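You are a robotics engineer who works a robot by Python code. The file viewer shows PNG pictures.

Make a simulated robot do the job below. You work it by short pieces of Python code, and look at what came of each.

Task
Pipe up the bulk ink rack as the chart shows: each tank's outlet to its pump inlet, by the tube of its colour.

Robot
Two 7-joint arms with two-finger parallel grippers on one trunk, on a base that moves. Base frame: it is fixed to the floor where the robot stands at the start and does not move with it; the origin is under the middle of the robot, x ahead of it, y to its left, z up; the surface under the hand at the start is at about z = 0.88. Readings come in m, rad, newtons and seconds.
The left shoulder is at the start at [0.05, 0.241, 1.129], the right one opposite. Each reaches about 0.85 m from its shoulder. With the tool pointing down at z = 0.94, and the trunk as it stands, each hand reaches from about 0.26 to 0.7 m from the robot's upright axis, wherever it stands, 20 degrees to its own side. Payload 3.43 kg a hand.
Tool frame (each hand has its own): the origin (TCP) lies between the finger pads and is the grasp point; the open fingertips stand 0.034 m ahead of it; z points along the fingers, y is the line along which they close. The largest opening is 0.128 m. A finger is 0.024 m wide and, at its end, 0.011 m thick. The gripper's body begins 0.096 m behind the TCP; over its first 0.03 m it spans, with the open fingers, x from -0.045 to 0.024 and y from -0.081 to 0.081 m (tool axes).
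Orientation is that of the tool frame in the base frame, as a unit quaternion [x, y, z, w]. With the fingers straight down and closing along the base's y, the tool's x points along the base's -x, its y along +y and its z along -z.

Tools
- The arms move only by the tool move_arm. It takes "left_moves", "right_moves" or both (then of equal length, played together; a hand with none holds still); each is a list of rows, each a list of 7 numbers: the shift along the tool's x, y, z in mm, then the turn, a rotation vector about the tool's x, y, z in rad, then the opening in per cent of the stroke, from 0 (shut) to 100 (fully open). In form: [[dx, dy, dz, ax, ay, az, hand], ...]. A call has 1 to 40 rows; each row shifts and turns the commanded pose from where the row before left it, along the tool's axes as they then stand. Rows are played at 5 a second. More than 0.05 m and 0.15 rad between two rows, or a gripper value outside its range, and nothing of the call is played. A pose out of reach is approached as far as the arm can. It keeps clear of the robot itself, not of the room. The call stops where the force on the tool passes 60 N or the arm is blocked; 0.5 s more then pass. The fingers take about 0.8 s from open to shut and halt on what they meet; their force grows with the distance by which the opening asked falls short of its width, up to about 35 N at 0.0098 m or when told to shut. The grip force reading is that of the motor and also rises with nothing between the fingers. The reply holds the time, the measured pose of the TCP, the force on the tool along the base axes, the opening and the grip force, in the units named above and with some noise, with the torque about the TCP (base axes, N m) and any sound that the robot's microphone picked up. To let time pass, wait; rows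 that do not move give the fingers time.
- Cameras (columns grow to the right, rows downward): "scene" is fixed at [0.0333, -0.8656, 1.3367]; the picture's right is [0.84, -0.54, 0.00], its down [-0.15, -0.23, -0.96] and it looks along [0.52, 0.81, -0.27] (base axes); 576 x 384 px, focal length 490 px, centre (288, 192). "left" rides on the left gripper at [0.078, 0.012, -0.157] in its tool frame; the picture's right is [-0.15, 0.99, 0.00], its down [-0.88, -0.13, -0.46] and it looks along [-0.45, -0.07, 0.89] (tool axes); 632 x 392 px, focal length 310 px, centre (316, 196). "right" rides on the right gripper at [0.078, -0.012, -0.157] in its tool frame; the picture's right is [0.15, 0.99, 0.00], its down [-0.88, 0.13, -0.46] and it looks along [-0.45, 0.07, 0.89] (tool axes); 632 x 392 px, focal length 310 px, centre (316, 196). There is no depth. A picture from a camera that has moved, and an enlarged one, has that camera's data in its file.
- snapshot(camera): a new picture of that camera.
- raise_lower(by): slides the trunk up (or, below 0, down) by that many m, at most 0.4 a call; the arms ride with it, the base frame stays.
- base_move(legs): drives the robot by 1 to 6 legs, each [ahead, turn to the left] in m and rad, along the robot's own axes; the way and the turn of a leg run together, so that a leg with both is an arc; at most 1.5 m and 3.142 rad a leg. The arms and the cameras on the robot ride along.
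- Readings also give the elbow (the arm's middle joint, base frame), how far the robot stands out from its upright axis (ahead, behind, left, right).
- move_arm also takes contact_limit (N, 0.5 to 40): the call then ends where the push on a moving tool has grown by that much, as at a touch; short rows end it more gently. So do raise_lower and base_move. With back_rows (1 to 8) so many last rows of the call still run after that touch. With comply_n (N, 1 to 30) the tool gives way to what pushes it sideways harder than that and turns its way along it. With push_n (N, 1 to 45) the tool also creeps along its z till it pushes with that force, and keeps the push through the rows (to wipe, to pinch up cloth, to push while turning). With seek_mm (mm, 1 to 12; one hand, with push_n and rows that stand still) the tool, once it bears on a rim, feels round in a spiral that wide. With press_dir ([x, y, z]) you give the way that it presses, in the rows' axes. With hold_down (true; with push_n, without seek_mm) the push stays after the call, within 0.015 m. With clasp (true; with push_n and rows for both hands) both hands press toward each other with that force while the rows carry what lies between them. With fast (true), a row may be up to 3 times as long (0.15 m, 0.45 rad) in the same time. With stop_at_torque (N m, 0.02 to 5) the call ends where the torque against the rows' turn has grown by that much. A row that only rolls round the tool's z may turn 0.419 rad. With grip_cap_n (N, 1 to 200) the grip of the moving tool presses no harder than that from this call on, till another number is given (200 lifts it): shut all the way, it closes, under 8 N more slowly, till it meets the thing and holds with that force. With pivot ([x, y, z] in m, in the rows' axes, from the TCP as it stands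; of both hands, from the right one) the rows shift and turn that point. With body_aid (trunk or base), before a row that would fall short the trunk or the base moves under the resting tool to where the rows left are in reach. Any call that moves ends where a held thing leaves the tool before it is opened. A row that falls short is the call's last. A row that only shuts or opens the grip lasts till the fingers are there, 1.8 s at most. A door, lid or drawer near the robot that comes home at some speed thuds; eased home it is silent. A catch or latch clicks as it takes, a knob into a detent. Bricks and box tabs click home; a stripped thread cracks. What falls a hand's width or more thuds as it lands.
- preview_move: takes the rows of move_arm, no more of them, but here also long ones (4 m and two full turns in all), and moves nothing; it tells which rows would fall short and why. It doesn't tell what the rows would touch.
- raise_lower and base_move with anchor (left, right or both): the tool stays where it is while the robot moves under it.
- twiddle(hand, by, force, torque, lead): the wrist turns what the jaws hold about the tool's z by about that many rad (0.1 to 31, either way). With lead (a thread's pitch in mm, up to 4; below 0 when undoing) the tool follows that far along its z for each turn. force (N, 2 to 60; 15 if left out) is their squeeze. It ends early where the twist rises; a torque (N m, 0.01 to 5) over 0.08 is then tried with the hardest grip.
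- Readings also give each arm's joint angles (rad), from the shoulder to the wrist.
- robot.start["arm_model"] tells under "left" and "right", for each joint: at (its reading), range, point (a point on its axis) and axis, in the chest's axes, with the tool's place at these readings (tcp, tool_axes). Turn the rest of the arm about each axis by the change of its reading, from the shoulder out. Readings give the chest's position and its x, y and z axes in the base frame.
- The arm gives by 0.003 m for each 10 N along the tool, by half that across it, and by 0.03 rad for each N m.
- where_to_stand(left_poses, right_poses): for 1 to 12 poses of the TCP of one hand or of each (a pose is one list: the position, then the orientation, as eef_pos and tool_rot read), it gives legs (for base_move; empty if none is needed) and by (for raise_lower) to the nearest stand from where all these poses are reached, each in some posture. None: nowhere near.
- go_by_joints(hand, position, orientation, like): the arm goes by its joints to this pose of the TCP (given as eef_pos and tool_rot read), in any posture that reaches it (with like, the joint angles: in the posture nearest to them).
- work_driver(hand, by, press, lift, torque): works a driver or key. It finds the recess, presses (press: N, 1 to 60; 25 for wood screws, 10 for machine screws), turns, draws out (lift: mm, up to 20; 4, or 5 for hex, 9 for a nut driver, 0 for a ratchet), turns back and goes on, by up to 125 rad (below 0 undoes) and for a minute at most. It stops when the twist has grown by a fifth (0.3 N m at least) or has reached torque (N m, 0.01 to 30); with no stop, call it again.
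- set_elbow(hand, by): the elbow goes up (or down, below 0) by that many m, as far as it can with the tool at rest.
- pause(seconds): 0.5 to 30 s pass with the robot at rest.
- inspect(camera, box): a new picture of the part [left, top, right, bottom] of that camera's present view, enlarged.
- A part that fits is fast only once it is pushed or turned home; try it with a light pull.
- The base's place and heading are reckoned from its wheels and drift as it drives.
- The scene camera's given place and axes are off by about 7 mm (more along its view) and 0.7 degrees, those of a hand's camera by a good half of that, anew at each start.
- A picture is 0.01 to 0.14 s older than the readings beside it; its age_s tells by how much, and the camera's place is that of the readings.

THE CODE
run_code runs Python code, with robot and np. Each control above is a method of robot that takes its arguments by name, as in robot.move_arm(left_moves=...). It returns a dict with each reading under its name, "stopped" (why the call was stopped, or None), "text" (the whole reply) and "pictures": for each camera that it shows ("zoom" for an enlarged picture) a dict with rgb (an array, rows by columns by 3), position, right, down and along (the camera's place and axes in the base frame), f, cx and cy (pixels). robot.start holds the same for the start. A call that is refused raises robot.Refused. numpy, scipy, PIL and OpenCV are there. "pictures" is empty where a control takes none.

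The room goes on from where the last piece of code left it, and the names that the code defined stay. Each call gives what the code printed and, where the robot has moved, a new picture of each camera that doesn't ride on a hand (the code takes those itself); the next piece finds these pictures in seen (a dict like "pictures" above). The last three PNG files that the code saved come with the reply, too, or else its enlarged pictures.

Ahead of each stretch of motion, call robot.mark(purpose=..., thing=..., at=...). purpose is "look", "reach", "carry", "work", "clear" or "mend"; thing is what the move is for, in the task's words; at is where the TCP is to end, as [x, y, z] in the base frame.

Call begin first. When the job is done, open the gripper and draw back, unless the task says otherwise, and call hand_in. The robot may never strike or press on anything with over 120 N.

Request:
begin()

```text
The code runs in /workdir/runs/start0.
clock: 0.0
left_eef_pos: [0.4431, 0.2483, 1.0003]
left_tool_rot: [0.0, 1.0, 0.0, 0.0]
left_ft_force: [-0.5, 0.6, 0.3]
left_ft_torque: [-0.02, 0.04, -0.02]
left_opening: 0.1283
left_finger_force: 0.1
left_joint angles: [1.552, 0.871, -1.199, 1.813, -1.494, 1.92, -2.189]
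left_elbow: [0.2634, 0.4675, 1.133]
right_eef_pos: [0.3521, -0.1211, 1.2924]
right_tool_rot: [0.0, 1.0, 0.001, 0.0]
right_ft_force: [0.3, -0.3, -0.4]
right_ft_torque: [-0.02, 0.0, 0.02]
right_opening: 0.1278
right_finger_force: 0.0
right_joint angles: [2.646, 0.368, -1.826, 1.264, -0.639, 2.011, -2.159]
right_elbow: [0.1955, -0.3327, 1.386]
trunk travel left (down, up): [-0.3, 0.101]
robot x, y, heading: [0.0014, 0.0003, -0.003]
stands out: [0.491, 0.28, 0.536, 0.405]
chest position: [-0.0, -0.0013, 1.1277]
chest axes: [[1.0, 0.0, 0.0], [0.0, 1.0, 0.0], [0.0, 0.0, 1.0]]
at 0 s; pictures: scene
```

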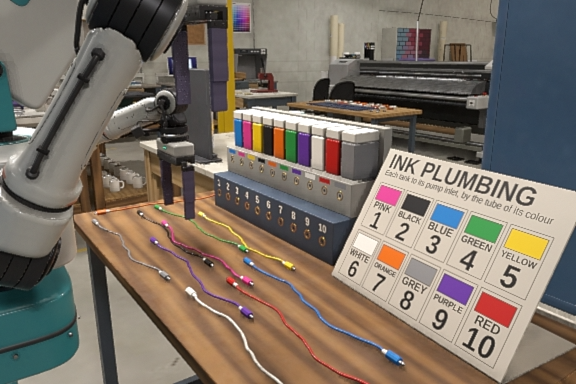

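```python
import pickle, json
from PIL import Image
print(robot.start.keys())
print(robot.start['arm_model'])
P={}
for c in ['scene','left','right']:
    r=robot.snapshot(camera=c)
    p=r['pictures'][c]
    P[c]=p
    print(c,{k:v for k,v in p.items() if k!='rgb'})
    Image.fromarray(p['rgb']).resize((p['rgb'].shape[1]*2,p['rgb'].shape[0]*2),Image.LANCZOS).save(f'{c}0.png')
print(r['text'])
```

```text
dict_keys(['stopped', 'text', 'clock', 'left_eef_pos', 'left_tool_rot', 'left_ft_force', 'left_ft_torque', 'left_opening', 'left_finger_force', 'left_joint angles', 'left_elbow', 'right_eef_pos', 'right_tool_rot', 'right_ft_force', 'right_ft_torque', 'right_opening', 'right_finger_force', 'right_joint angles', 'right_elbow', 'trunk travel left (down, up)', 'robot x, y, heading', 'stands out', 'chest position', 'chest axes', 'pictures', 'arm_model'])
{'left': {'at': [1.55142, 0.87162, -1.19887, 1.81322, -1.49383, 1.91986, -2.18847], 'range': [[-1.15192, 2.96706], [-0.40143, 2.56563], [-2.56563, 2.56563], [0.03491, 2.51327], [-2.86234, 2.86234], [-2.00713, 2.00713], [-3.00197, 3.00197]], 'point': [[0.05, 0.1767, 0.0], [0.05, 0.2411, 0.0], [0.1098, 0.3123, -0.0012], [0.2639, 0.4664, 0.0031], [0.3321, 0.4049, 0.0374], [0.4432, 0.2487, 0.1072], [0.4431, 0.2486, 0.0522]], 'axis': [[0.0, -1.0, 0.0], [0.0194, 0.0, 0.9998], [-0.6435, -0.7654, 0.0125], [0.26, -0.2339, -0.9369], [-0.5444, 0.7658, -0.3422], [0.8151, 0.5793, -0.0005], [0.0003, 0.0004, 1.0]], 'slides': [False, False, False, False, False, False, False], 'tcp': [0.4431, 0.2486, -0.1288], 'tool_axes': [[-1.0, -0.0002, 0.0003], [-0.0002, 1.0, -0.0004], [-0.0003, -0.0004, -1.0]]}, 'right': {'at': [2.6454, 0.36739, -1.82544, 1.26309, -0.63897, 2.00992, -2.15967], 'range': [[-1.15192, 2.96706], [-0.40143, 2.56563], [-2.56563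, 2.56563], [0.03491, 2.51327], [-2.86234, 2.86234], [-2.00713, 2.00713], [-3.00197, 3.00197]], 'point': [[0.05, -0.1768, 0.0], [0.05, -0.2412, 0.0], [0.0913, -0.2746, 0.0763], [0.1955, -0.3344, 0.2581], [0.2499, -0.2746, 0.3135], [0.3526, -0.1212, 0.4004], [0.3526, -0.1211, 0.3454]], 'axis': [[0.0, -1.0, 0.0], [0.8794, 0.0, -0.476], [0.4442, -0.3592, 0.8207], [-0.808, 0.2351, 0.5402], [0.5033, 0.752, 0.4257], [-0.8312, 0.556, 0.0007], [-0.0003, 0.0009, -1.0]], 'slides': [False, False, False, False, False, False, False], 'tcp': [0.3525, -0.121, 0.1644], 'tool_axes': [[-1.0, 0.0007, 0.0003], [0.0007, 1.0, 0.0009], [-0.0003, 0.0009, -1.0]]}}
scene {'position': array([ 0.0333, -0.8656,  1.3367]), 'right': array([ 0.8386, -0.5447,  0.    ]), 'down': array([-0.1465, -0.2256, -0.9631]), 'along': array([ 0.5246,  0.8077, -0.269 ]), 'f': 489.8, 'cx': 288.0, 'cy': 192.0, 'age_s': 0.035}
left {'position': array([0.3644, 0.2598, 1.1568]), 'right': array([0.1455, 0.9894, 0.0012]), 'down': array([ 0.8802, -0.1299,  0.4565]), 'along': array([ 0.4518, -0.0654, -0.8897]), 'f': 309.5, 'cx': 316.0, 'cy': 196.0, 'age_s': 0.047}
right {'position': array([ 0.2753, -0.1324,  1.4503]), 'right': array([-1.449e-01,  9.894e-01,  5.000e-04]), 'down': array([0.8808, 0.1287, 0.4556]), 'along': array([ 0.4508,  0.0665, -0.8902]), 'f': 309.5, 'cx': 316.0, 'cy': 196.0, 'age_s': 0.029}
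taken
at 0 s; pictures: scene0.png, left0.png, right0.png
```

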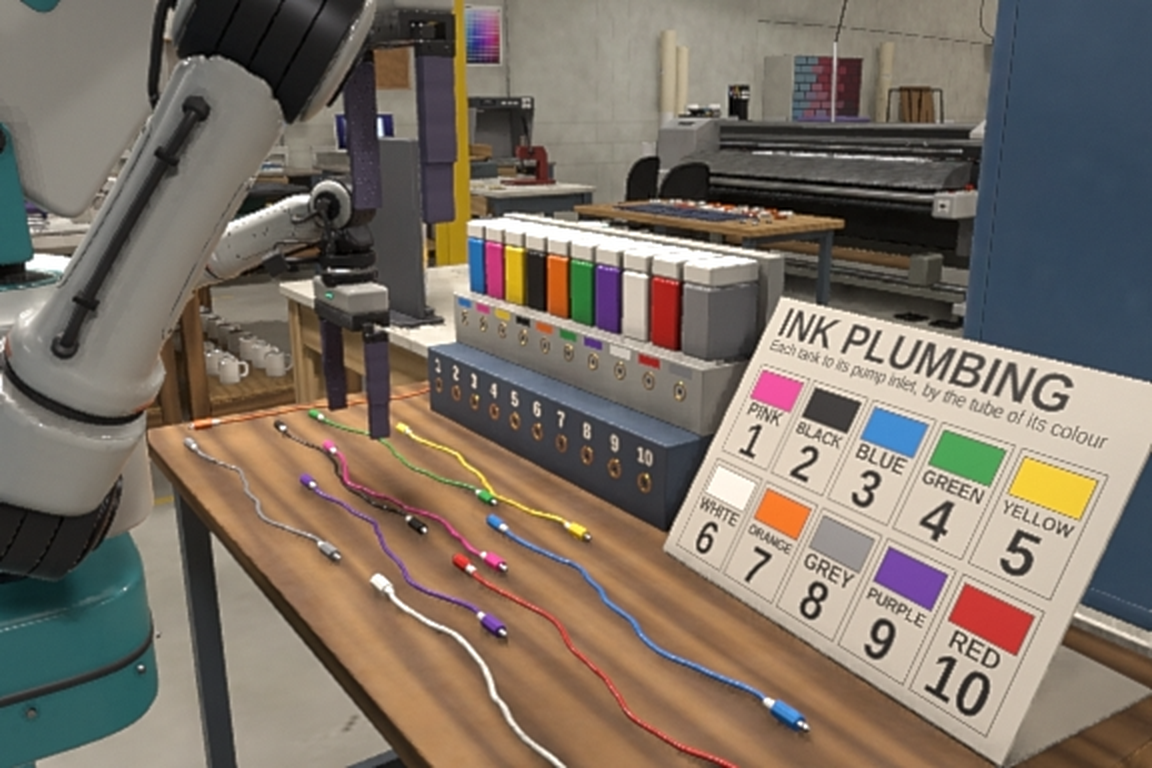

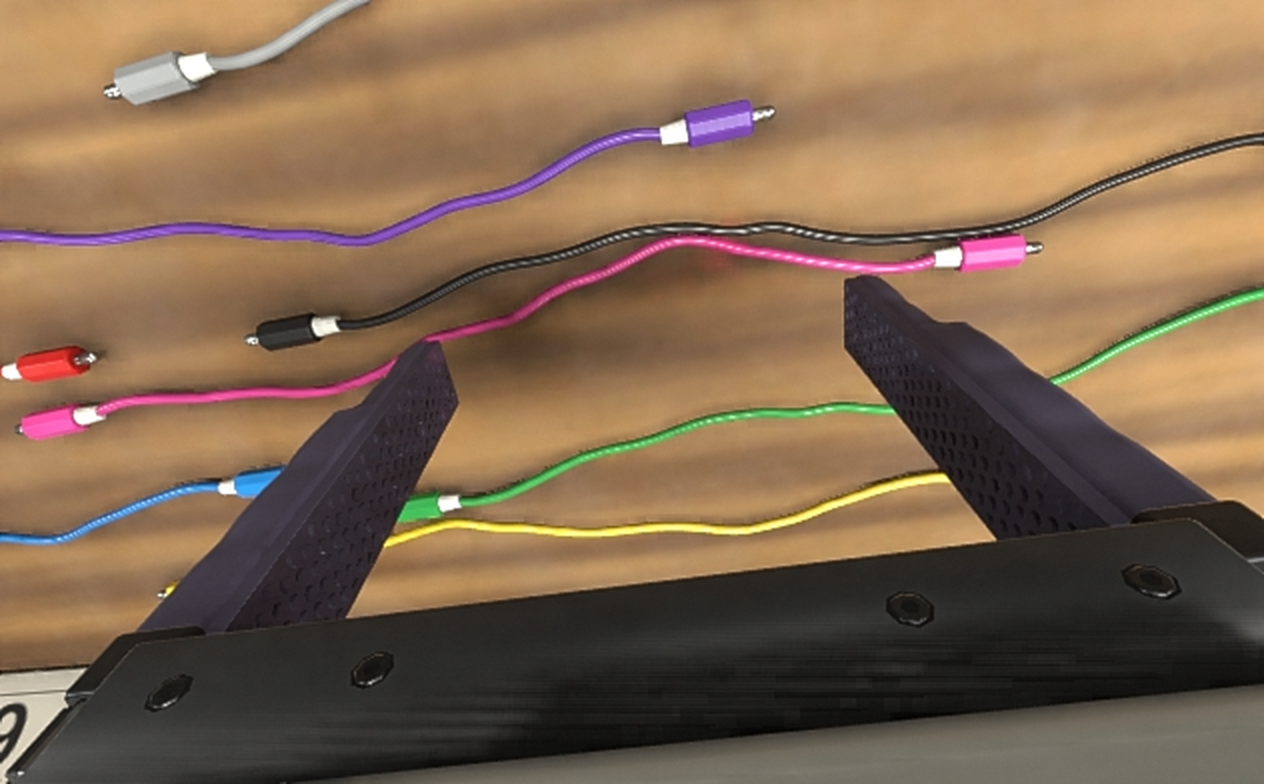

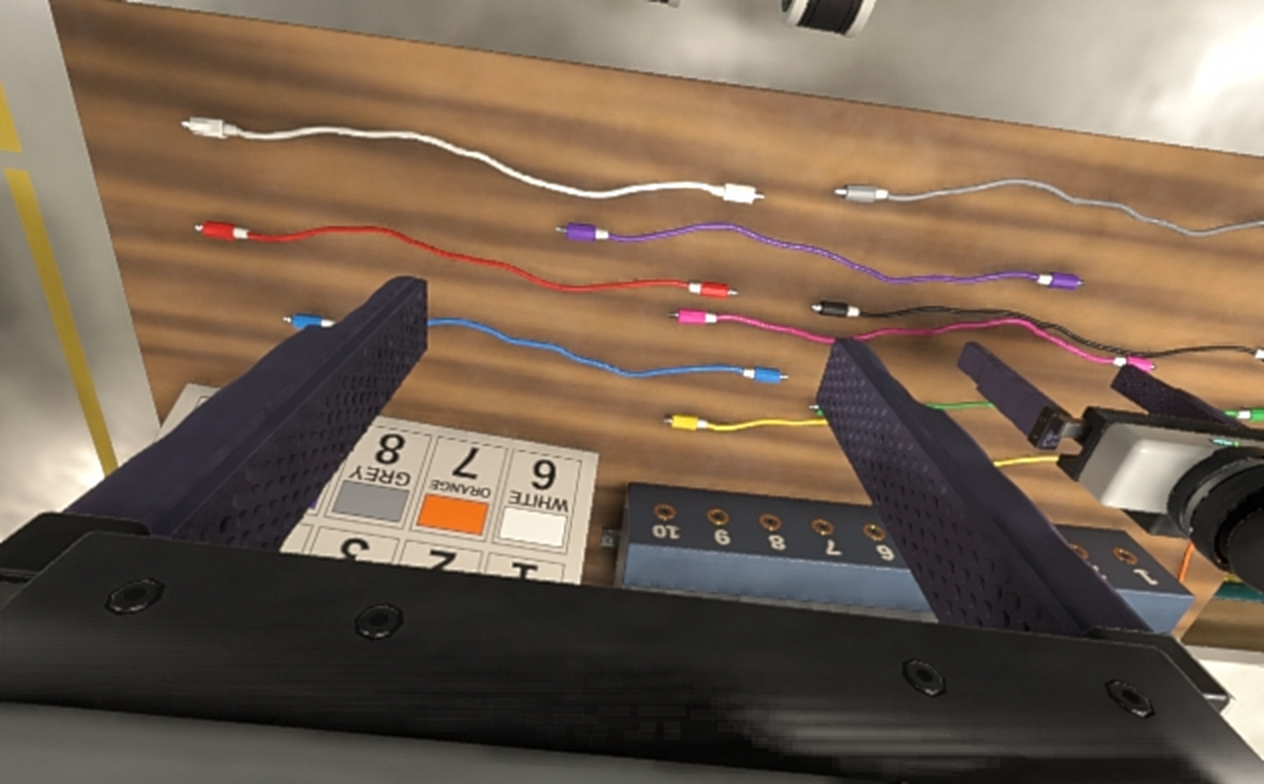

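```python
def zoom(cam,box,name=None):
    r=robot.inspect(camera=cam,box=box)
    p=r['pictures']['zoom']
    if name: Image.fromarray(p['rgb']).save(name+'.png')
    return p
z1=zoom('scene',[205,100,397,270],'z1')
z2=zoom('scene',[270,160,366,260],'z2')
z3=zoom('left',[310,35,415,90],'z3')
for z in (z1,z2,z3): print({k:v for k,v in z.items() if k!='rgb'},z['rgb'].shape)
```

```text
{'position': array([ 0.0333, -0.8656,  1.3367]), 'right': array([ 0.8386, -0.5447,  0.    ]), 'down': array([-0.1465, -0.2256, -0.9631]), 'along': array([ 0.5246,  0.8077, -0.269 ]), 'f': 1106.4, 'cx': 258.6, 'cy': 207.8, 'age_s': 0.035} (384, 576, 3)
{'position': array([ 0.0333, -0.8656,  1.3367]), 'right': array([ 0.8386, -0.5447,  0.    ]), 'down': array([-0.1465, -0.2256, -0.9631]), 'along': array([ 0.5246,  0.8077, -0.269 ]), 'f': 1880.8, 'cx': 172.8, 'cy': 122.9, 'age_s': 0.035} (384, 576, 3)
{'position': array([0.3644, 0.2598, 1.1568]), 'right': array([0.1455, 0.9894, 0.0012]), 'down': array([ 0.8802, -0.1299,  0.4565]), 'along': array([ 0.4518, -0.0654, -0.8897]), 'f': 1862.8, 'cx': 36.1, 'cy': 999.5, 'age_s': 0.047} (392, 632, 3)
at 0 s; pictures: z1.png, z2.png, z3.png
```

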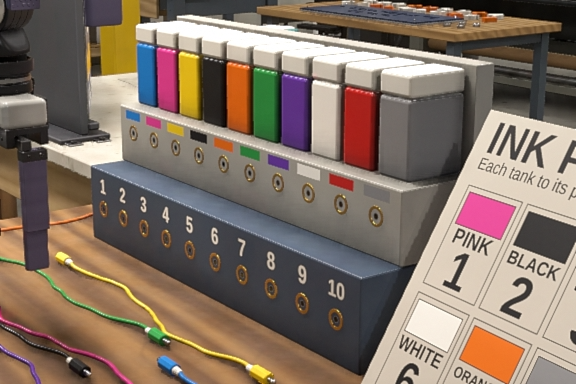

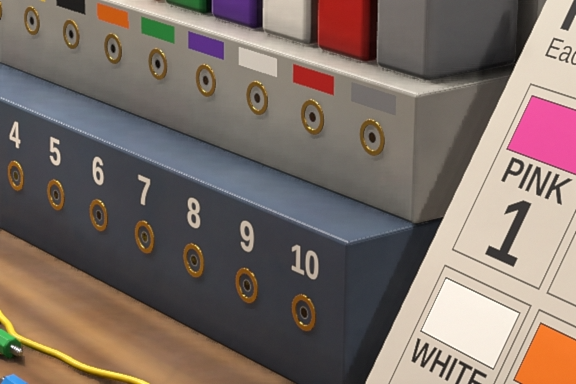

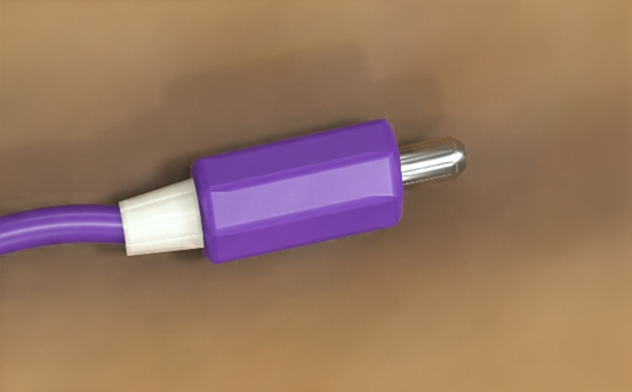

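```python
z4=zoom('right',[300,230,460,320],'z4')
z5=zoom('right',[500,240,632,330],'z5')
z6=zoom('scene',[205,135,301,225],'z6')
for z in (z4,z5,z6): print({k:v for k,v in z.items() if k in('f','cx','cy')},z['rgb'].shape)
```

```text
{'f': 1222.5, 'cx': 63.2, 'cy': -116.1} (392, 632, 3)
{'f': 1348.0, 'cx': -744.4, 'cy': -191.6} (392, 632, 3)
{'f': 2089.8, 'cx': 437.3, 'cy': 243.2} (384, 576, 3)
at 0 s; pictures: z4.png, z5.png, z6.png
```

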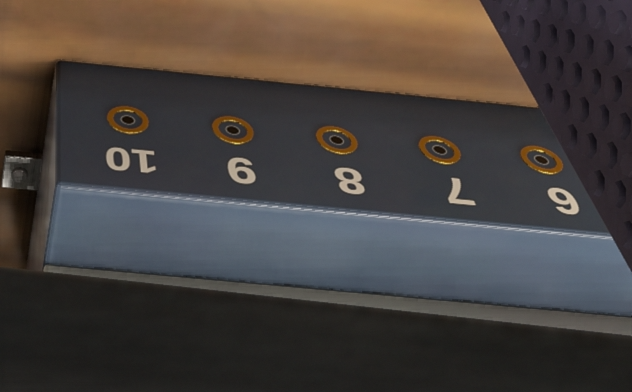

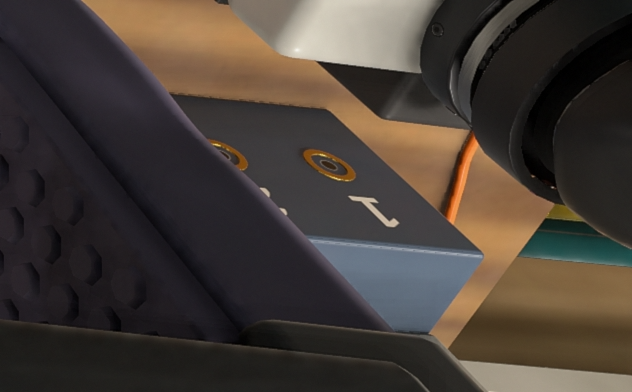

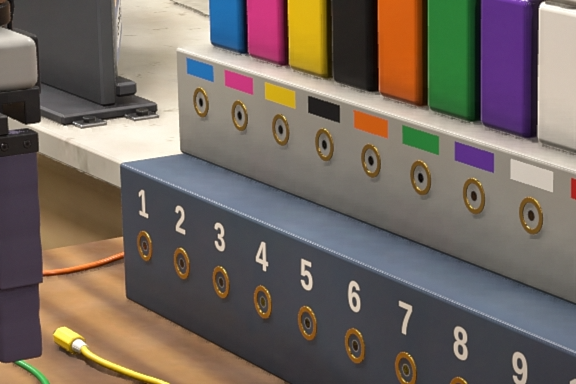

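```python
from scipy.spatial.transform import Rotation as Rot
def ray(p,u,v):
    d=np.array(p['along'])+np.array(p['right'])*(u-p['cx'])/p['f']+np.array(p['down'])*(v-p['cy'])/p['f']
    return np.array(p['position']),d/np.linalg.norm(d)
def tri(*obs):
    A=np.zeros((3,3));b=np.zeros(3);R=[]
    for p,u,v in obs:
        o,d=ray(p,u,v);M=np.eye(3)-np.outer(d,d);A+=M;b+=M@o;R.append((o,M))
    X=np.linalg.solve(A,b)
    return X,[np.linalg.norm(M@(X-o)) for o,M in R]
def onplane(p,u,v,val,ax=2):
    o,d=ray(p,u,v);return o+d*(val-o[ax])/d[ax]
def proj(p,X):
    d=np.array(X)-p['position'];z=d@p['along']
    return np.array([p['cx']+p['f']*(d@p['right'])/z,p['cy']+p['f']*(d@p['down'])/z])
np.set_printoptions(precision=4,suppress=True,linewidth=150)
print('10',tri((z4,128,120),(z2,304,312)))
print('9',tri((z4,233,130),(z2,246,285)))
print('8',tri((z4,337,140),(z2,193,260)))
print('7',tri((z4,440,150),(z2,144,236)))
print('6',tri((z4,542,159),(z2,98,214)))
print('1',tri((z5,329,165),(z6,144,245)))
print('top corner R',tri((z4,58,184),(z2,348,243)))
print('top back R',tri((z4,44,265),(z2,414,223)))
print('top corner L',tri((z5,483,255),(z6,121,164)))
print('bot corner L',tri((z5,328,109),(z6,127,298)))
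print('bot corner R',tri((z4,57,61),(z1,359,376)))
S,L,R_=P['scene'],P['left'],P['right']
print('purple L', tri((L,719/2,122/2),(R_,1065/2,281/2)), tri((S,307/2,482/2),(R_,1065/2,281/2)))
print('black R', tri((L,285/2,332/2),(R_,833/2,309/2)), tri((S,416/2,525/2),(R_,833/2,309/2)))
print('grey R', tri((L,150/2,79/2),(R_,860/2,193/2)), tri((S,329/2,550/2),(R_,860/2,193/2)))
```

```text
10 (array([ 0.6662, -0.0388,  0.9332]), [np.float64(0.003723041641722535), np.float64(0.0037230416417226102)])
9 (array([0.6643, 0.0173, 0.933 ]), [np.float64(0.004103001931302389), np.float64(0.004103001931302386)])
8 (array([0.663 , 0.0734, 0.9326]), [np.float64(0.004314546701738837), np.float64(0.004314546701738869)])
7 (array([0.6615, 0.1295, 0.9327]), [np.float64(0.004357194865817553), np.float64(0.004357194865817374)])
6 (array([0.6595, 0.1854, 0.9327]), [np.float64(0.004360790123740911), np.float64(0.004360790123740959)])
1 (array([0.6527, 0.4674, 0.9309]), [np.float64(0.005721694772709893), np.float64(0.0057216947727096595)])
top corner R (array([ 0.6683, -0.0755,  0.9867]), [np.float64(0.003708176318999979), np.float64(0.003708176319000036)])
top back R (array([ 0.7172, -0.0754,  0.9902]), [np.float64(0.004260423796898797), np.float64(0.004260423796898597)])
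top corner L (array([0.6547, 0.5058, 0.9832]), [np.float64(0.005863738171787517), np.float64(0.005863738171787476)])
bot corner L (array([0.6545, 0.506 , 0.8802]), [np.float64(0.005152968982320372), np.float64(0.005152968982320244)])
bot corner R (array([ 0.6679, -0.0764,  0.8851]), [np.float64(0.0038836060966672514), np.float64(0.0038836060966673035)])
purple L (array([0.3859, 0.2918, 0.89  ]), [np.float64(0.00015529083103255303), np.float64(0.00015529083103251351)]) (array([0.3849, 0.2997, 0.8808]), [np.float64(0.0028165902242451458), np.float64(0.002816590224245242)])
black R (array([0.4448, 0.0862, 0.8894]), [np.float64(0.0010364150760590908), np.float64(0.0010364150760590407)]) (array([0.4413, 0.0879, 0.8869]), [np.float64(0.0032941847308272194), np.float64(0.0032941847308273257)])
grey R (array([0.3381, 0.0776, 0.8911]), [np.float64(0.0011221843068977015), np.float64(0.0011221843068976985)]) (array([0.3359, 0.0804, 0.8855]), [np.float64(0.0017365690390726831), np.float64(0.0017365690390726699)])
at 0 s; pictures: none, as the robot has not moved
```

```python
import cv2
def onplane2(p,u,v,P0,n):
    o,d=ray(p,u,v);return o+d*((P0-o)@n)/(d@n)
ydir=np.array([0.6527-0.6662,0.4674+0.0388,0]);ydir/=np.linalg.norm(ydir);nrm=np.array([ydir[1],-ydir[0],0])
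print(ydir,nrm)
# scene only
A=onplane(z1,359,376,0.88);B=onplane(z6,127,298,0.88);print(A,B)
P0=np.array([0.6662,-0.0388,0.933])
for nm,(z,u,v) in dict(l10=(z2,304,312),l1=(z6,144,245),tc=(z2,348,243)).items(): print(nm,onplane2(z,u,v,P0,nrm))
for nm,(z,u,v) in dict(u10=(z2,372,137),u9=(z2,312,117),u1=(z6,201,101),cb=(z2,414,223),ct=(z2,414,92),ctl=(z6,177,48)).items(): print(nm,onplane2(z,u,v,P0+nrm*0.05,nrm))
for nm,(z,u,v) in dict(tb=(z1,414,181),tt=(z1,414,72),back=(z1,480,63)).items(): print(nm,onplane2(z,u,v,np.array([0,-0.06,0]),ydir))
print('chart',onplane(S,666/2,549/2,0.88),onplane(S,1001/2,762/2,0.88), tri((S,780/2,298/2),(S,780/2,298/2+1e-3))[0] if 0 else '')
def topview(p,z=0.888,x0=0.15,x1=0.85,y0=-0.65,y1=0.85,res=0.001):
    xs=np.arange(x1,x0,-res);ys=np.arange(y1,y0,-res)
    Y,X=np.meshgrid(ys,xs)
    D=np.stack([X,Y,np.full_like(X,z)],-1)-p['position']
    zz=D@p['along'];u=p['cx']+p['f']*(D@p['right'])/zz;v=p['cy']+p['f']*(D@p['down'])/zz
    u[zz<=0.01]=-10
    im=cv2.remap(p['rgb'],(u-0.5).astype(np.float32),(v-0.5).astype(np.float32),cv2.INTER_CUBIC)
    im=np.ascontiguousarray(im)
    for x in np.arange(np.ceil(x0*10)/10,x1,0.1):
        r=int(round((x1-x)/res));cv2.line(im,(0,r),(12,r),(255,255,0),1);cv2.putText(im,f'{x:.1f}',(14,r+4),0,0.4,(255,255,0),1)
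    for y in np.arange(np.ceil(y0*10)/10,y1,0.1):
        c=int(round((y1-y)/res));cv2.line(im,(c,0),(c,12),(255,255,0),1);cv2.putText(im,f'{y:.1f}',(c-12,24),0,0.4,(255,255,0),1)
    return im
for c in P: Image.fromarray(topview(P[c])).save(f'top_{c}.png')
```

```text
[-0.0267  0.9996  0.    ] [0.9996 0.0267 0.    ]
[ 0.6692 -0.0697  0.88  ] [0.6483 0.5043 0.88  ]
l10 [ 0.6661 -0.0339  0.9294]
l1 [0.6524 0.4797 0.926 ]
tc [ 0.6671 -0.0724  0.9837]
u10 [ 0.716  -0.0312  1.0287]
u9 [0.7145 0.0256 1.0281]
u1 [0.7024 0.4804 1.0271]
cb [ 0.7171 -0.0707  0.986 ]
ct [ 0.717  -0.0667  1.0639]
ctl [0.7014 0.5153 1.061 ]
tb [ 0.7574 -0.0398  1.0613]
tt [ 0.7518 -0.04    1.1726]
back [ 0.8424 -0.0375  1.1741]
chart [ 0.6444 -0.1034  0.88  ] [ 0.6263 -0.5203  0.88  ]
at 0 s; pictures: top_scene.png, top_left.png, top_right.png
```

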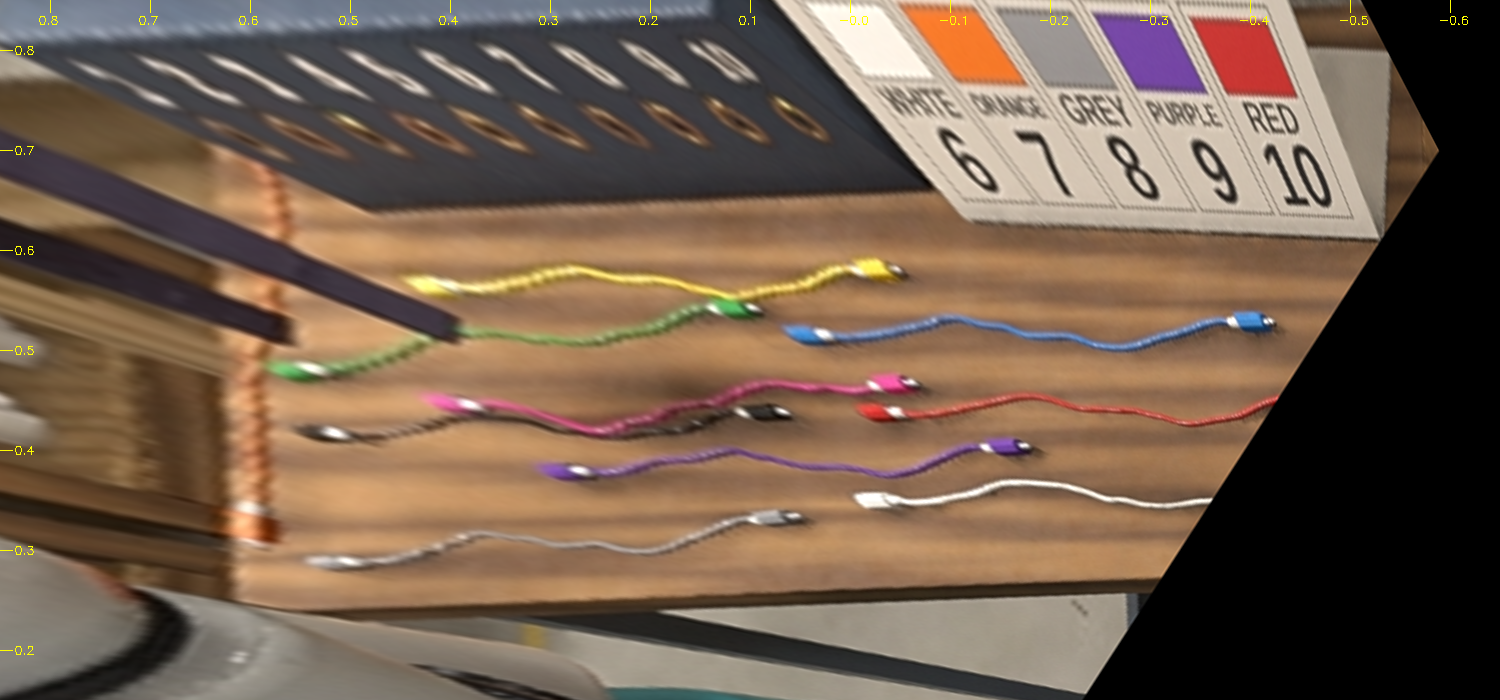

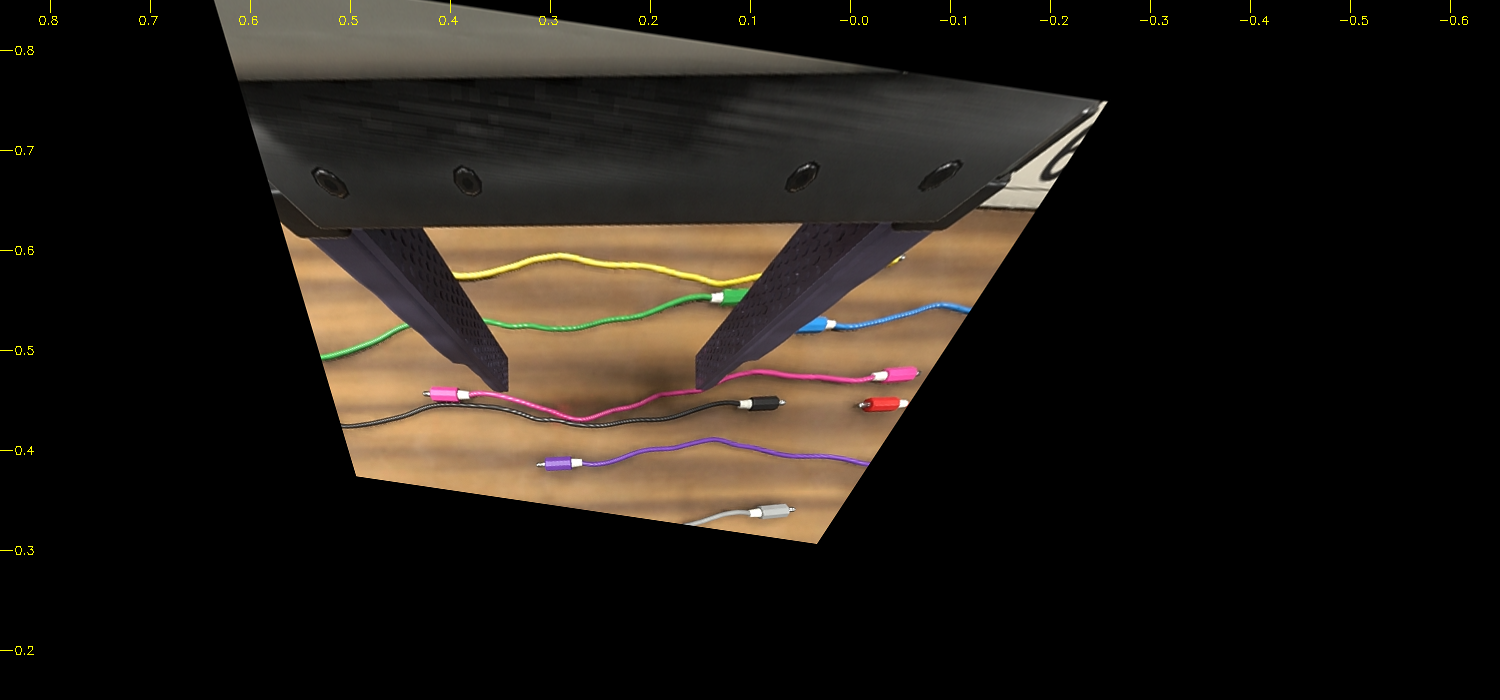

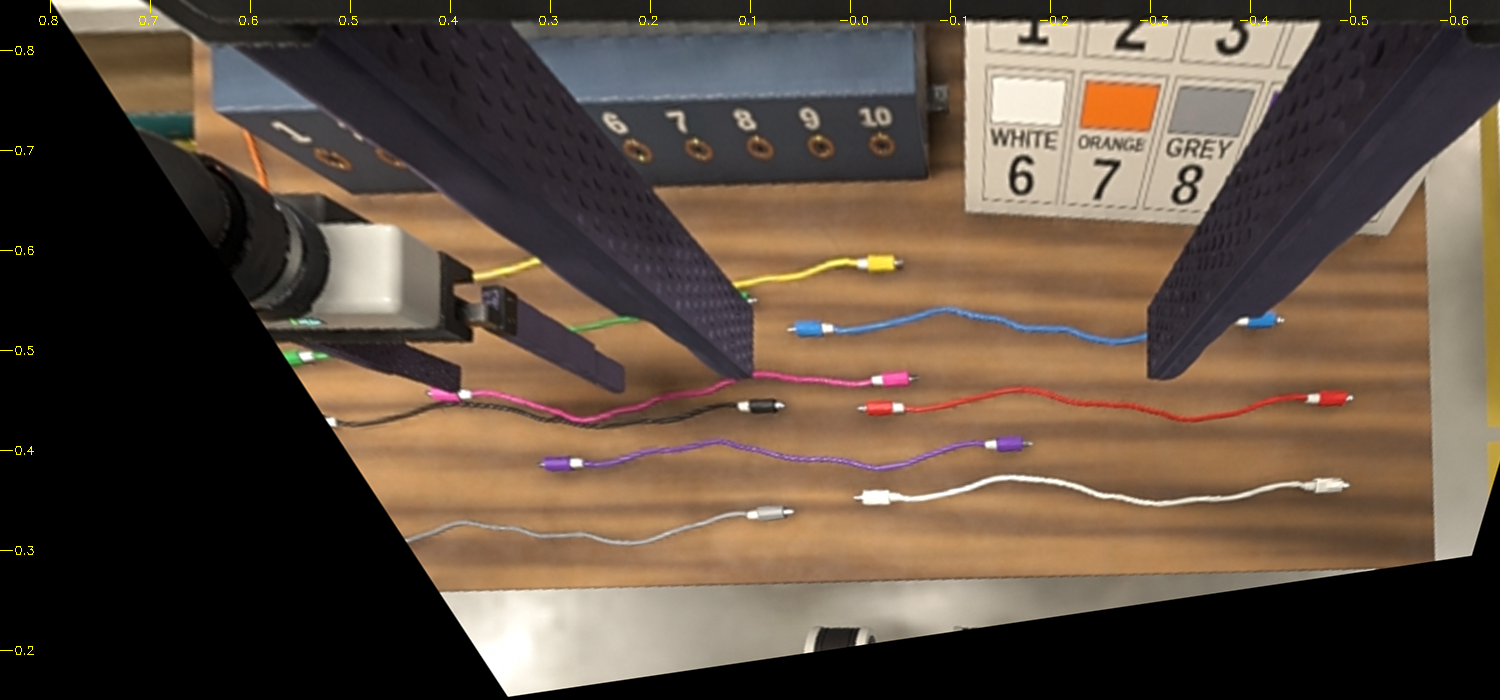

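```python
from scipy.optimize import least_squares
AM=robot.start['arm_model']
def rodr(a,t):
    K=np.array([[0,-a[2],a[1]],[a[2],0,-a[0]],[-a[1],a[0],0]]);return np.eye(3)+np.sin(t)*K+(1-np.cos(t))*K@K
MD={h:dict(at=np.array(AM[h]['at']),rng=np.array(AM[h]['range']),pt=np.array(AM[h]['point']),ax=np.array(AM[h]['axis'])/np.linalg.norm(AM[h]['axis'],axis=1)[:,None],tcp=np.array(AM[h]['tcp']),R=np.array(AM[h]['tool_axes']).T) for h in('left','right')}
def fk(h,q,full=False):
    m=MD[h];R=np.eye(3);t=np.zeros(3);pts=[];axs=[]
    for i in range(7):
        pts.append(R@m['pt'][i]+t);axs.append(R@m['ax'][i])
        Ri=rodr(m['ax'][i],q[i]-m['at'][i]);t=t+R@(m['pt'][i]-Ri@m['pt'][i]);R=R@Ri
    p=R@m['tcp']+t;Rt=R@m['R']
    return (p,Rt,np.array(pts),np.array(axs)) if full else (p,Rt)
def ik(h,p,Rt,q0,chest,it=60,margin=0.05):
    m=MD[h];q=np.array(q0,float);p=np.array(p)-chest;lo=m['rng'][:,0]+margin;hi=m['rng'][:,1]-margin
    mid=(lo+hi)/2;w=(hi-lo)/2
    for k in range(it):
        pp,RR,pts,axs=fk(h,q,True)
        e=np.r_[p-pp,0.3*Rot.from_matrix(Rt@RR.T).as_rotvec()]
        J=np.vstack([np.cross(axs,pp-pts).T,0.3*axs.T])
        s=(q-mid)/w;g=-0.15*s**5
        act=np.ones(7)
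        for _ in range(2):
            Ja=J*act;Jp=Ja.T@np.linalg.inv(Ja@Ja.T+1e-4*np.eye(6))
            dq=Jp@e+(np.eye(7)-Jp@Ja)@(g*act)*(k<it-10)
            act=act*~(((q>=hi-1e-6)&(dq>0))|((q<=lo+1e-6)&(dq<0)))
        n=np.abs(dq).max()
        if n>0.3:dq*=0.3/n
        q=np.clip(q+dq,lo,hi)
    pp,RR=fk(h,q);err=np.linalg.norm(np.r_[p-pp,0.3*Rot.from_matrix(Rt@RR.T).as_rotvec()])
    return q,err
def toolR(yaw,th,roll=0,flip=False):
    # yaw: heading of the plug's pin; th: lean of the fingers toward the pin
    R0=np.array([[-1,0,0],[0,1,0],[0,0,-1.]])
    if flip:R0=R0@Rot.from_euler('z',np.pi).as_matrix()
    return Rot.from_euler('z',yaw).as_matrix()@Rot.from_euler('x',roll).as_matrix()@Rot.from_euler('y',-th).as_matrix()@R0
D=np.radians
PL={'yellowR':(0.587,-0.031,-90),'yellowL':(0.575,0.42,90),'greenR':(0.553,0.115,-90),'greenL':(0.492,0.555,90),'blueL':(0.522,0.043,90),'blueR':(0.53,-0.41,-90),
'pinkR':(0.471,-0.044,-90),'pinkL':(0.456,0.407,90),'blackR':(0.444,0.087,-90),'blackL':(0.428,0.535,90),'redL':(0.442,-0.03,90),'redR':(0.452,-0.483,-90),
'purpleR':(0.407,-0.16,-90),'purpleL':(0.386,0.292,90),'whiteL':(0.353,-0.026,90),'whiteR':(0.365,-0.478,-90),'greyR':(0.337,0.081,-90),'greyL':(0.30,0.525,90),'orangeN':(0.32,0.59,180),'orangeF':(0.78,0.58,0)}
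for k in (1,4,6,7,8,9,10):
    PL[f'P{k}']=(0.645,0.467-0.056*(k-1),1.5,0.933);PL[f'T{k}']=(0.695,0.467-0.056*(k-1),1.5,1.03)
def best(h,p,Rt,chest,n=6):
    rs=np.random.RandomState(0);out=[]
    for i in range(n):
        q0=MD[h]['at'].copy()
        if i: q0+=rs.randn(7)*0.5; q0[6]=rs.uniform(-3,3); q0[4]=rs.uniform(-2,0)
        q,e=ik(h,p,Rt,np.clip(q0,MD[h]['rng'][:,0],MD[h]['rng'][:,1]),chest,it=40)
        out.append((e,q))
        if e<1e-3:break
    return min(out,key=lambda x:x[0])
chest=np.array([0,0,1.129+0.09])
for nm,v in PL.items():
    Rt=toolR(D(v[2]),D(30));tip=np.array([v[0],v[1],v[3] if len(v)>3 else 0.888]);p=tip-0.034*Rt[:,2]
    s=f'{nm:8s}'
    for h in('left','right'):
        e,q=best(h,p,Rt,chest)
        s+=f' | {h[0]} {e*1000:5.0f} '+(str(np.round(q,1)) if e<0.003 else ' '*36)
    print(s)
```

```text
yellowR  | l     0 [ 1.4  0.2 -1.5  0.9 -1.3  1.1  2.2] | r    33                                     
yellowL  | l     0 [ 1.5  0.6 -1.8  1.1 -2.   1.6 -1. ] | r   161                                     
greenR   | l     0 [ 1.3  0.6 -1.5  1.3 -1.3  1.2  2.1] | r   112                                     
greenL   | l     0 [ 1.4  1.1 -1.7  1.4 -2.1  1.5 -1.1] | r   240                                     
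blueL    | l     0 [ 1.5 -0.3 -1.9  0.7 -1.7  1.8 -0.6] | r     0 [ 1.6  0.3 -1.9  1.3 -1.1  0.8  2.4]
blueR    | l   145                                      | r     0 [ 1.6  0.7 -2.   1.4 -1.9  1.6 -0.8]
pinkR    | l     0 [ 1.7  0.4 -2.   1.6 -1.1  0.7  2.5] | r     0 [ 1.6 -0.2 -2.   1.1 -1.5  1.7 -0.3]
pinkL    | l     0 [ 1.5  0.9 -1.8  1.8 -2.   1.7 -0.7] | r   120                                     
blackR   | l     0 [ 1.3  0.8 -1.5  1.8 -1.5  1.   2.4] | r    55                                     
blackL   | l     0 [ 1.3  1.2 -1.6  1.8 -2.1  1.6 -1. ] | r   207                                     
redL     | l     9                                      | r     0 [ 1.7  0.6 -2.   1.8 -1.2  0.7  2.5]
redR     | l   174                                      | r     0 [ 1.6  1.1 -1.9  1.7 -2.   1.6 -0.9]
purpleR  | l     0 [ 2.  -0.1 -2.4  1.6 -0.7  0.3  2.6] | r     0 [ 1.8  0.2 -2.1  1.7 -1.5  1.6 -0.1]
purpleL  | l     0 [ 1.7  0.7 -2.   2.  -1.8  1.7 -0.2] | r     1 [ 1.7 -0.4 -2.   1.2 -1.2  0.7  3. ]
whiteL   | l     0 [ 1.6 -0.3 -1.9  1.3 -1.4  1.8  0. ] | r     0 [ 1.7  0.7 -2.1  2.1 -1.6  0.7  2.9]
whiteR   | l   146                                      | r     0 [ 1.6  1.3 -1.9  2.1 -2.1  1.7 -0.7]
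greyR    | l     0 [ 1.2  1.  -1.5  2.2 -1.7  1.   2.7] | r    27                                     
greyL    | l     0 [ 1.   1.6 -1.4  2.2 -2.2  1.6 -0.8] | r   238                                     
orangeN  | l     0 [ 1.5  1.2 -1.7  1.1 -1.5  1.8 -0.2] | r   372                                     
orangeF  | l    89                                      | r   474                                     
P1       | l     0 [ 1.4  1.1 -1.5  1.3 -1.8  1.  -2.9] | r   320                                     
T1       | l     0 [ 1.1  0.5 -0.1  1.  -2.7  1.6  3. ] | r   273                                     
P4       | l     0 [ 1.5  0.9 -1.6  1.5 -2.   1.1 -2.3] | r   126                                     
T4       | l     0 [ 1.7  0.7 -1.6  1.3 -1.8  1.2 -2.5] | r   171                                     
P6       | l     0 [ 1.5  0.6 -1.7  1.5 -2.1  1.2 -2.1] | r    47                                     
T6       | l     0 [ 1.7  0.5 -1.6  1.3 -1.9  1.2 -2.3] | r    64                                     
P7       | l     0 [ 1.5  0.5 -1.7  1.5 -2.1  1.2 -2. ] | r     1 [ 1.5 -0.4 -1.6  0.7 -2.1  1.2 -2.1]
T7       | l     0 [ 1.7  0.4 -1.6  1.2 -1.9  1.3 -2.2] | r    29                                     
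P8       | l     0 [ 1.6  0.3 -1.7  1.4 -2.   1.2 -1.9] | r     0 [ 1.6 -0.1 -1.8  1.  -1.9  1.1 -1.9]
T8       | l     0 [ 1.7  0.2 -1.7  1.1 -1.8  1.3 -2.2] | r     0 [ 1.7 -0.3 -1.7  0.5 -1.7  1.2 -2.3]
P9       | l     0 [ 1.6  0.2 -1.7  1.3 -2.   1.2 -1.9] | r     0 [ 1.6  0.  -1.9  1.2 -1.9  1.1 -1.9]
T9       | l     0 [ 1.7  0.1 -1.7  1.  -1.8  1.3 -2.1] | r     0 [ 1.7 -0.1 -1.8  0.8 -1.7  1.2 -2.2]
P10      | l     0 [ 1.6 -0.  -1.8  1.1 -2.   1.2 -1.9] | r     0 [ 1.7  0.2 -1.9  1.3 -1.9  1.1 -1.9]
T10      | l     0 [ 1.7 -0.1 -1.7  0.7 -1.8  1.3 -2.2] | r     0 [ 1.8  0.1 -1.8  1.  -1.7  1.2 -2.2]
at 0 s; pictures: none, as the robot has not moved
```

```python
import time
f=lambda u,v,z=0.888:onplane(z3,u,v,z)
print('tip',f(467,156),'front',f(401,165,0.888),'rear',f(200,212),'boot',f(123,228))
print('sil',f(290,140),f(308,247), 'pin',f(440,139),f(446,179),'tube',f(100,206),f(103,245))
for dz in (0,0.09):
  chest=np.array([0,0,1.129+dz])
  for th in (30,40):
    print('dz',dz,'th',th)
    for nm in ['yellowR','yellowL','blueL','greyL','purpleR','orangeN','P1','T1','T6','T8','P10','T10']:
        v=PL[nm];Rt=toolR(D(v[2]),D(th),flip=True);tip=np.array([v[0],v[1],v[3] if len(v)>3 else 0.888]);p=tip-0.034*Rt[:,2]
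        s=f'{nm:8s}'
        for h in('left','right'):
            if h=='right' and v[1]>0.1: continue
            e,q=best(h,p,Rt,chest,4)
            s+=f' | {h[0]} {e*1000:5.0f} '+(str(np.round(q,1)) if e<0.003 else ' '*36)
        print(s)
za=zoom('scene',[125,85,235,225],'za')
zb=zoom('scene',[150,0,260,120],'zb')
zc=zoom('right',[470,150,632,290],'zc')
```

```text
tip [0.3857 0.3143 0.888 ] front [0.3855 0.3057 0.888 ] rear [0.3874 0.2788 0.888 ] boot [0.3878 0.2684 0.888 ]
sil [0.3804 0.2914 0.888 ] [0.3938 0.2927 0.888 ] pin [0.3831 0.3109 0.888 ] [0.3881 0.3114 0.888 ] tube [0.3847 0.2657 0.888 ] [0.3895 0.2655 0.888 ]
dz 0 th 30
yellowR  | l     0 [ 1.5  0.2 -1.4  1.  -1.4  1.3 -0.9] | r    28                                     
yellowL  | l     0 [ 1.7  0.7 -1.9  1.2 -1.8  1.7  2.1]
blueL    | l     0 [ 1.8 -0.3 -2.   0.8 -1.4  1.8  2.5] | r     0 [ 1.7  0.3 -1.8  1.4 -1.   1.  -0.7]
greyL    | l     0 [ 1.1  1.7 -1.2  2.3 -2.   1.8  2.2]
purpleR  | l     0 [ 1.5  0.2 -1.5  1.6 -1.6  1.1 -0.1] | r     0 [ 2.1  0.1 -2.2  1.8 -1.2  1.5  2.9]
orangeN  | l     2 [ 2.2  1.2 -2.5  1.1 -1.3  1.8  3. ]
P1       | l     0 [ 1.5  1.1 -1.3  1.3 -1.8  1.2  0.2]
T1       | l     0 [ 1.7  0.8 -1.4  0.8 -1.7  1.4  0.1]
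T6       | l     0 [ 1.8  0.5 -1.6  1.2 -1.7  1.4  0.7]
T8       | l     0 [ 1.9  0.2 -1.6  1.  -1.7  1.4  0.9] | r     5                                     
P10      | l     0 [ 1.7 -0.  -1.7  1.1 -1.8  1.3  1.2] | r     0 [ 1.9  0.2 -2.   1.3 -1.6  1.1  1.2]
T10      | l     0 [ 1.8 -0.2 -1.6  0.5 -1.7  1.4  0.8] | r     0 [ 2.   0.1 -1.9  0.9 -1.4  1.2  0.8]
dz 0 th 40
yellowR  | l     0 [ 1.4  0.3 -1.3  1.1 -1.3  1.2 -0.9] | r    51                                     
yellowL  | l     0 [ 1.7  0.6 -2.   1.2 -1.9  1.7  2.2]
blueL    | l    11                                      | r     0 [ 1.7  0.5 -1.8  1.4 -0.9  0.8 -0.9]
greyL    | l     1 [ 1.7  1.5 -1.8  2.3 -2.2  2.   2.3]
purpleR  | l     0 [ 1.3  0.3 -1.4  1.7 -1.7  1.  -0.2] | r     0 [ 2.1 -0.  -2.3  1.7 -1.2  1.6  2.9]
orangeN  | l     0 [ 1.9  1.  -2.4  0.9 -1.3  2.   2.9]
P1       | l     0 [ 1.4  1.2 -1.3  1.5 -1.9  1.   0.4]
T1       | l     0 [ 1.6  1.  -1.3  1.2 -1.8  1.2  0.2]
T6       | l     0 [ 1.8  0.6 -1.6  1.4 -1.9  1.3  0.9]
T8       | l     0 [ 1.9  0.3 -1.7  1.3 -1.9  1.3  1.1] | r     0 [ 1.9 -0.2 -1.9  0.8 -1.6  1.2  1.1]
P10      | l     0 [ 1.8  0.  -1.8  1.3 -2.   1.3  1.4] | r     0 [ 1.9  0.2 -2.   1.5 -1.9  1.1  1.4]
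T10      | l     0 [ 1.9 -0.1 -1.7  1.  -1.9  1.3  1.1] | r     0 [ 2.   0.2 -2.   1.2 -1.7  1.1  1.1]
dz 0.09 th 30
yellowR  | l     0 [ 1.3  0.2 -1.4  0.9 -1.5  1.2 -0.9] | r    33                                     
yellowL  | l     0 [ 1.5  0.6 -1.8  1.1 -2.   1.6  2.1]
blueL    | l     0 [ 1.5 -0.3 -2.   0.7 -1.6  1.7  2.6] | r     0 [ 1.6  0.3 -1.9  1.3 -1.1  0.9 -0.8]
greyL    | l     0 [ 1.2  1.6 -1.5  2.2 -2.2  1.6  2.3]
purpleR  | l     0 [ 1.3  0.2 -1.5  1.6 -1.8  1.1 -0.2] | r     0 [ 2.  -0.  -2.4  1.7 -1.2  1.2  3. ]
orangeN  | l     0 [ 1.9  1.1 -2.5  1.1 -1.2  1.6  3. ]
P1       | l     0 [ 1.3  1.1 -1.4  1.3 -1.8  1.   0.3]
T1       | l     0 [ 1.6  0.9 -1.4  1.  -1.7  1.2  0.1]
T6       | l     0 [ 1.7  0.5 -1.6  1.3 -1.9  1.3  0.8]
T8       | l     0 [ 1.7  0.2 -1.7  1.1 -1.8  1.3  1. ] | r     0 [ 1.7 -0.3 -1.8  0.5 -1.6  1.2  0.8]
P10      | l     0 [ 1.6 -0.  -1.8  1.1 -2.   1.2  1.3] | r     0 [ 1.7  0.2 -2.   1.3 -1.8  1.   1.3]
T10      | l     0 [ 1.7 -0.1 -1.7  0.7 -1.8  1.3  1. ] | r     0 [ 1.8  0.1 -1.9  1.  -1.6  1.1  1. ]
dz 0.09 th 40
yellowR  | l     0 [ 1.2  0.3 -1.3  1.  -1.4  1.1 -1.1] | r    59                                     
yellowL  | l     0 [ 1.5  0.5 -1.9  1.1 -2.   1.6  2.2]
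blueL    | l    18                                      | r     0 [ 1.5  0.4 -1.9  1.4 -1.   0.7 -1. ]
greyL    | l     0 [ 1.1  1.5 -1.6  2.2 -2.4  1.8  2.4]
purpleR  | l     0 [ 1.1  0.3 -1.5  1.7 -1.8  0.9 -0.3] | r     0 [ 2.  -0.2 -2.5  1.6 -1.1  1.3  3. ]
orangeN  | l     0 [ 1.5  1.  -2.   0.8 -1.4  1.9  2.9]
P1       | l     0 [ 1.3  1.2 -1.4  1.5 -1.9  0.8  0.4]
T1       | l     0 [ 1.5  1.  -1.3  1.2 -1.8  1.   0.2]
T6       | l     0 [ 1.6  0.6 -1.6  1.5 -2.1  1.2  1. ]
T8       | l     0 [ 1.7  0.3 -1.7  1.3 -2.1  1.2  1.2] | r     0 [ 1.8 -0.2 -1.9  0.9 -1.8  1.1  1.2]
P10      | l     0 [ 1.6  0.  -1.9  1.3 -2.2  1.2  1.5] | r     0 [ 1.7  0.2 -2.   1.5 -2.2  1.   1.5]
T10      | l     0 [ 1.7 -0.  -1.8  1.  -2.   1.2  1.2] | r     0 [ 1.9  0.2 -2.   1.3 -1.9  1.   1.3]
at 0 s; pictures: za.png, zb.png, zc.png
```

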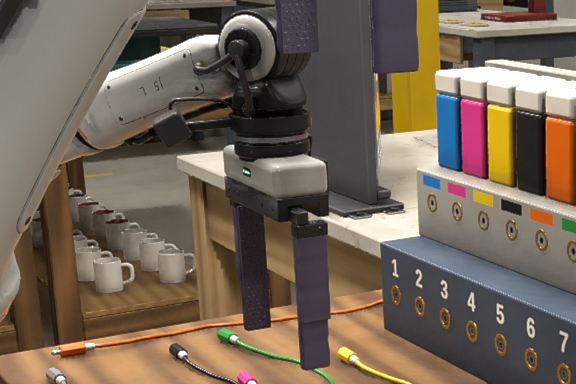

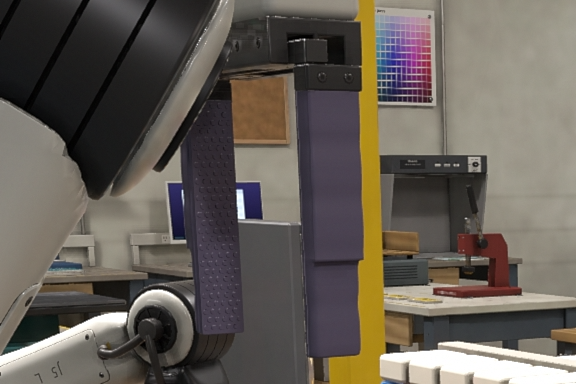

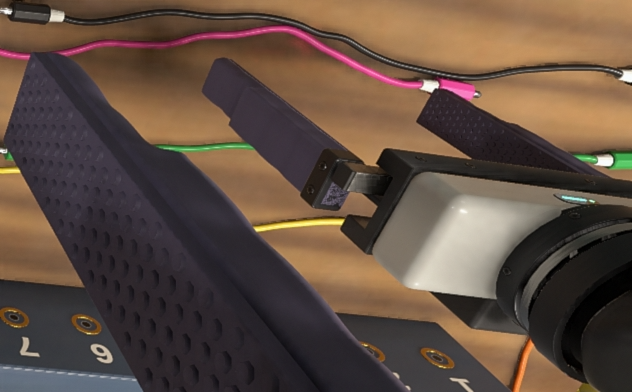

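```python
from scipy.spatial.transform import Slerp
TIP=0.034;TH=D(30)
ST={k:v for k,v in robot.start.items()}
LOG=[];PICS=[]
def upd(r):
    for k,v in r.items():
        if k not in('pictures',): ST[k]=v
    return r
def pose(h): return np.array(ST[h+'_eef_pos']),Rot.from_quat(ST[h+'_tool_rot']).as_matrix()
def tipof(h):
    p,R=pose(h);return p+TIP*R[:,2]
OP={'left':100.,'right':100.}
def GR(yaw,th=None,roll=0,flip=True): return toolR(D(yaw),TH if th is None else D(th),D(roll),flip)
def K(tip,R=None,op=None,v=0.04): return dict(tip=np.array(tip,float),R=R,op=op,v=v)
def plan(h,keys,blend=2.0,w=0.135,start=None):
    p0,R0=pose(h) if start is None else start
    tips=[p0+TIP*R0[:,2]];Rs=[R0];ops=[OP[h]];T=[0]
    for k in keys:
        R=Rs[-1] if k['R'] is None else k['R'];op=ops[-1] if k['op'] is None else k['op']
        d=max(np.linalg.norm(k['tip']-tips[-1])/k['v'],np.linalg.norm(Rot.from_matrix(Rs[-1].T@R).as_rotvec())/w,0.05)
        T.append(T[-1]+d);tips.append(k['tip']);Rs.append(R);ops.append(op)
    T=np.array(T);tips=np.array(tips);sl=Slerp(T,Rot.from_matrix(np.array(Rs)))
    n=max(1,int(np.ceil(T[-1]+blend-0.05)));rows=[];poses=[];pp,RR=p0,R0
    for i in range(1,n+1):
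        t=(T[-1]+blend)*i/n;ts=np.clip(np.linspace(t-blend,t,21),0,T[-1])
        if i==n: ts[:]=T[-1]
        tip=np.array([np.interp(ts,T,tips[:,j]).mean() for j in range(3)]);R=sl(ts).mean().as_matrix();op=np.interp(ts,T,ops).mean()
        p=tip-TIP*R[:,2]
        rows.append([float(x) for x in np.r_[RR.T@(p-pp)*1000,Rot.from_matrix(RR.T@R).as_rotvec(),np.clip(op,0,100)]]);pp,RR=p,R;poses.append((p,R))
    return rows,poses
def brief(h,r=None):
    p,R=pose(h);t=p+TIP*R[:,2];a=np.cross(R[:,1],[0,0,1]);a=a*np.sign(a@R[:,2]+1e-9)
    print(f"{h} t={ST['clock']:.1f} tip={t} yaw={np.degrees(np.arctan2(a[1],a[0])):.1f} th={np.degrees(np.arctan2(R[:,2]@a,-R[2,2])):.1f} roll={np.degrees(np.arcsin(R[2,1])):.1f} F={ST[h+'_ft_force']} op={ST[h+'_opening']} gf={ST[h+'_finger_force']} q={np.round(ST[h+'_joint angles'],2)} chestz={ST['chest position'][2]}")
    if r is not None:
        if r['stopped']: print('STOPPED:',r['stopped'])
        known=('clock','left_','right_','trunk travel','robot x','stands out','chest ')
        ex=[l for l in r['text'].split('\n') if not l.startswith(known)]
        if ex: print('  >>',' | '.join(ex))
def run(h,rows,quiet=False,**kw):
    for i in range(0,len(rows),40):
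        r=upd(robot.move_arm(**{h+'_moves':rows[i:i+40]},**kw));LOG.append((h,rows[i:i+40],kw,r['text']))
        if r['stopped']: break
    OP[h]=rows[-1][6]
    if not quiet or r['stopped']: brief(h,r)
    return r
def prev(h,rows):
    r=robot.preview_move(**{h+'_moves':rows[:40]});print(len(rows),'rows;',r['text'][:700]);return r
def mark(purpose,thing,tip,R): robot.mark(purpose=purpose,thing=thing,at=[float(x) for x in np.array(tip)-TIP*R[:,2]])
Rg=GR(-90)
rows,ps=plan('left',[K([0.585,-0.031,0.945],Rg,24)])
prev('left',rows);print(np.round(rows,2))
```

```text
15 rows; every row is in reach
[[ -3.01  -5.12   0.41   0.01   0.01  -0.03  98.53]
 [ -7.96 -14.53   1.23   0.02   0.02  -0.08  94.42]
 [ -9.53 -21.45   2.05   0.03   0.03  -0.12  88.56]
 [ -6.93 -22.38   2.57   0.03   0.03  -0.12  82.66]
 [ -4.19 -22.83   3.18   0.03   0.03  -0.12  76.75]
 [ -1.44 -22.93   3.89   0.03   0.03  -0.12  70.85]
 [  1.28 -22.68   4.68   0.03   0.03  -0.12  64.95]
 [  3.92 -22.09   5.55   0.03   0.03  -0.12  59.05]
 [  6.44 -21.16   6.47   0.03   0.03  -0.12  53.15]
 [  8.8  -19.91   7.44   0.03   0.03  -0.12  47.25]
 [ 10.96 -18.36   8.44   0.03   0.03  -0.12  41.34]
 [ 12.89 -16.54   9.44   0.03   0.03  -0.12  35.44]
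 [ 14.46 -14.37  10.37   0.03   0.03  -0.12  29.58]
 [ 11.08  -8.51   7.95   0.02   0.02  -0.08  25.47]
 [  4.14  -2.62   3.     0.01   0.01  -0.03  24.  ]]
at 0 s; pictures: scene
```

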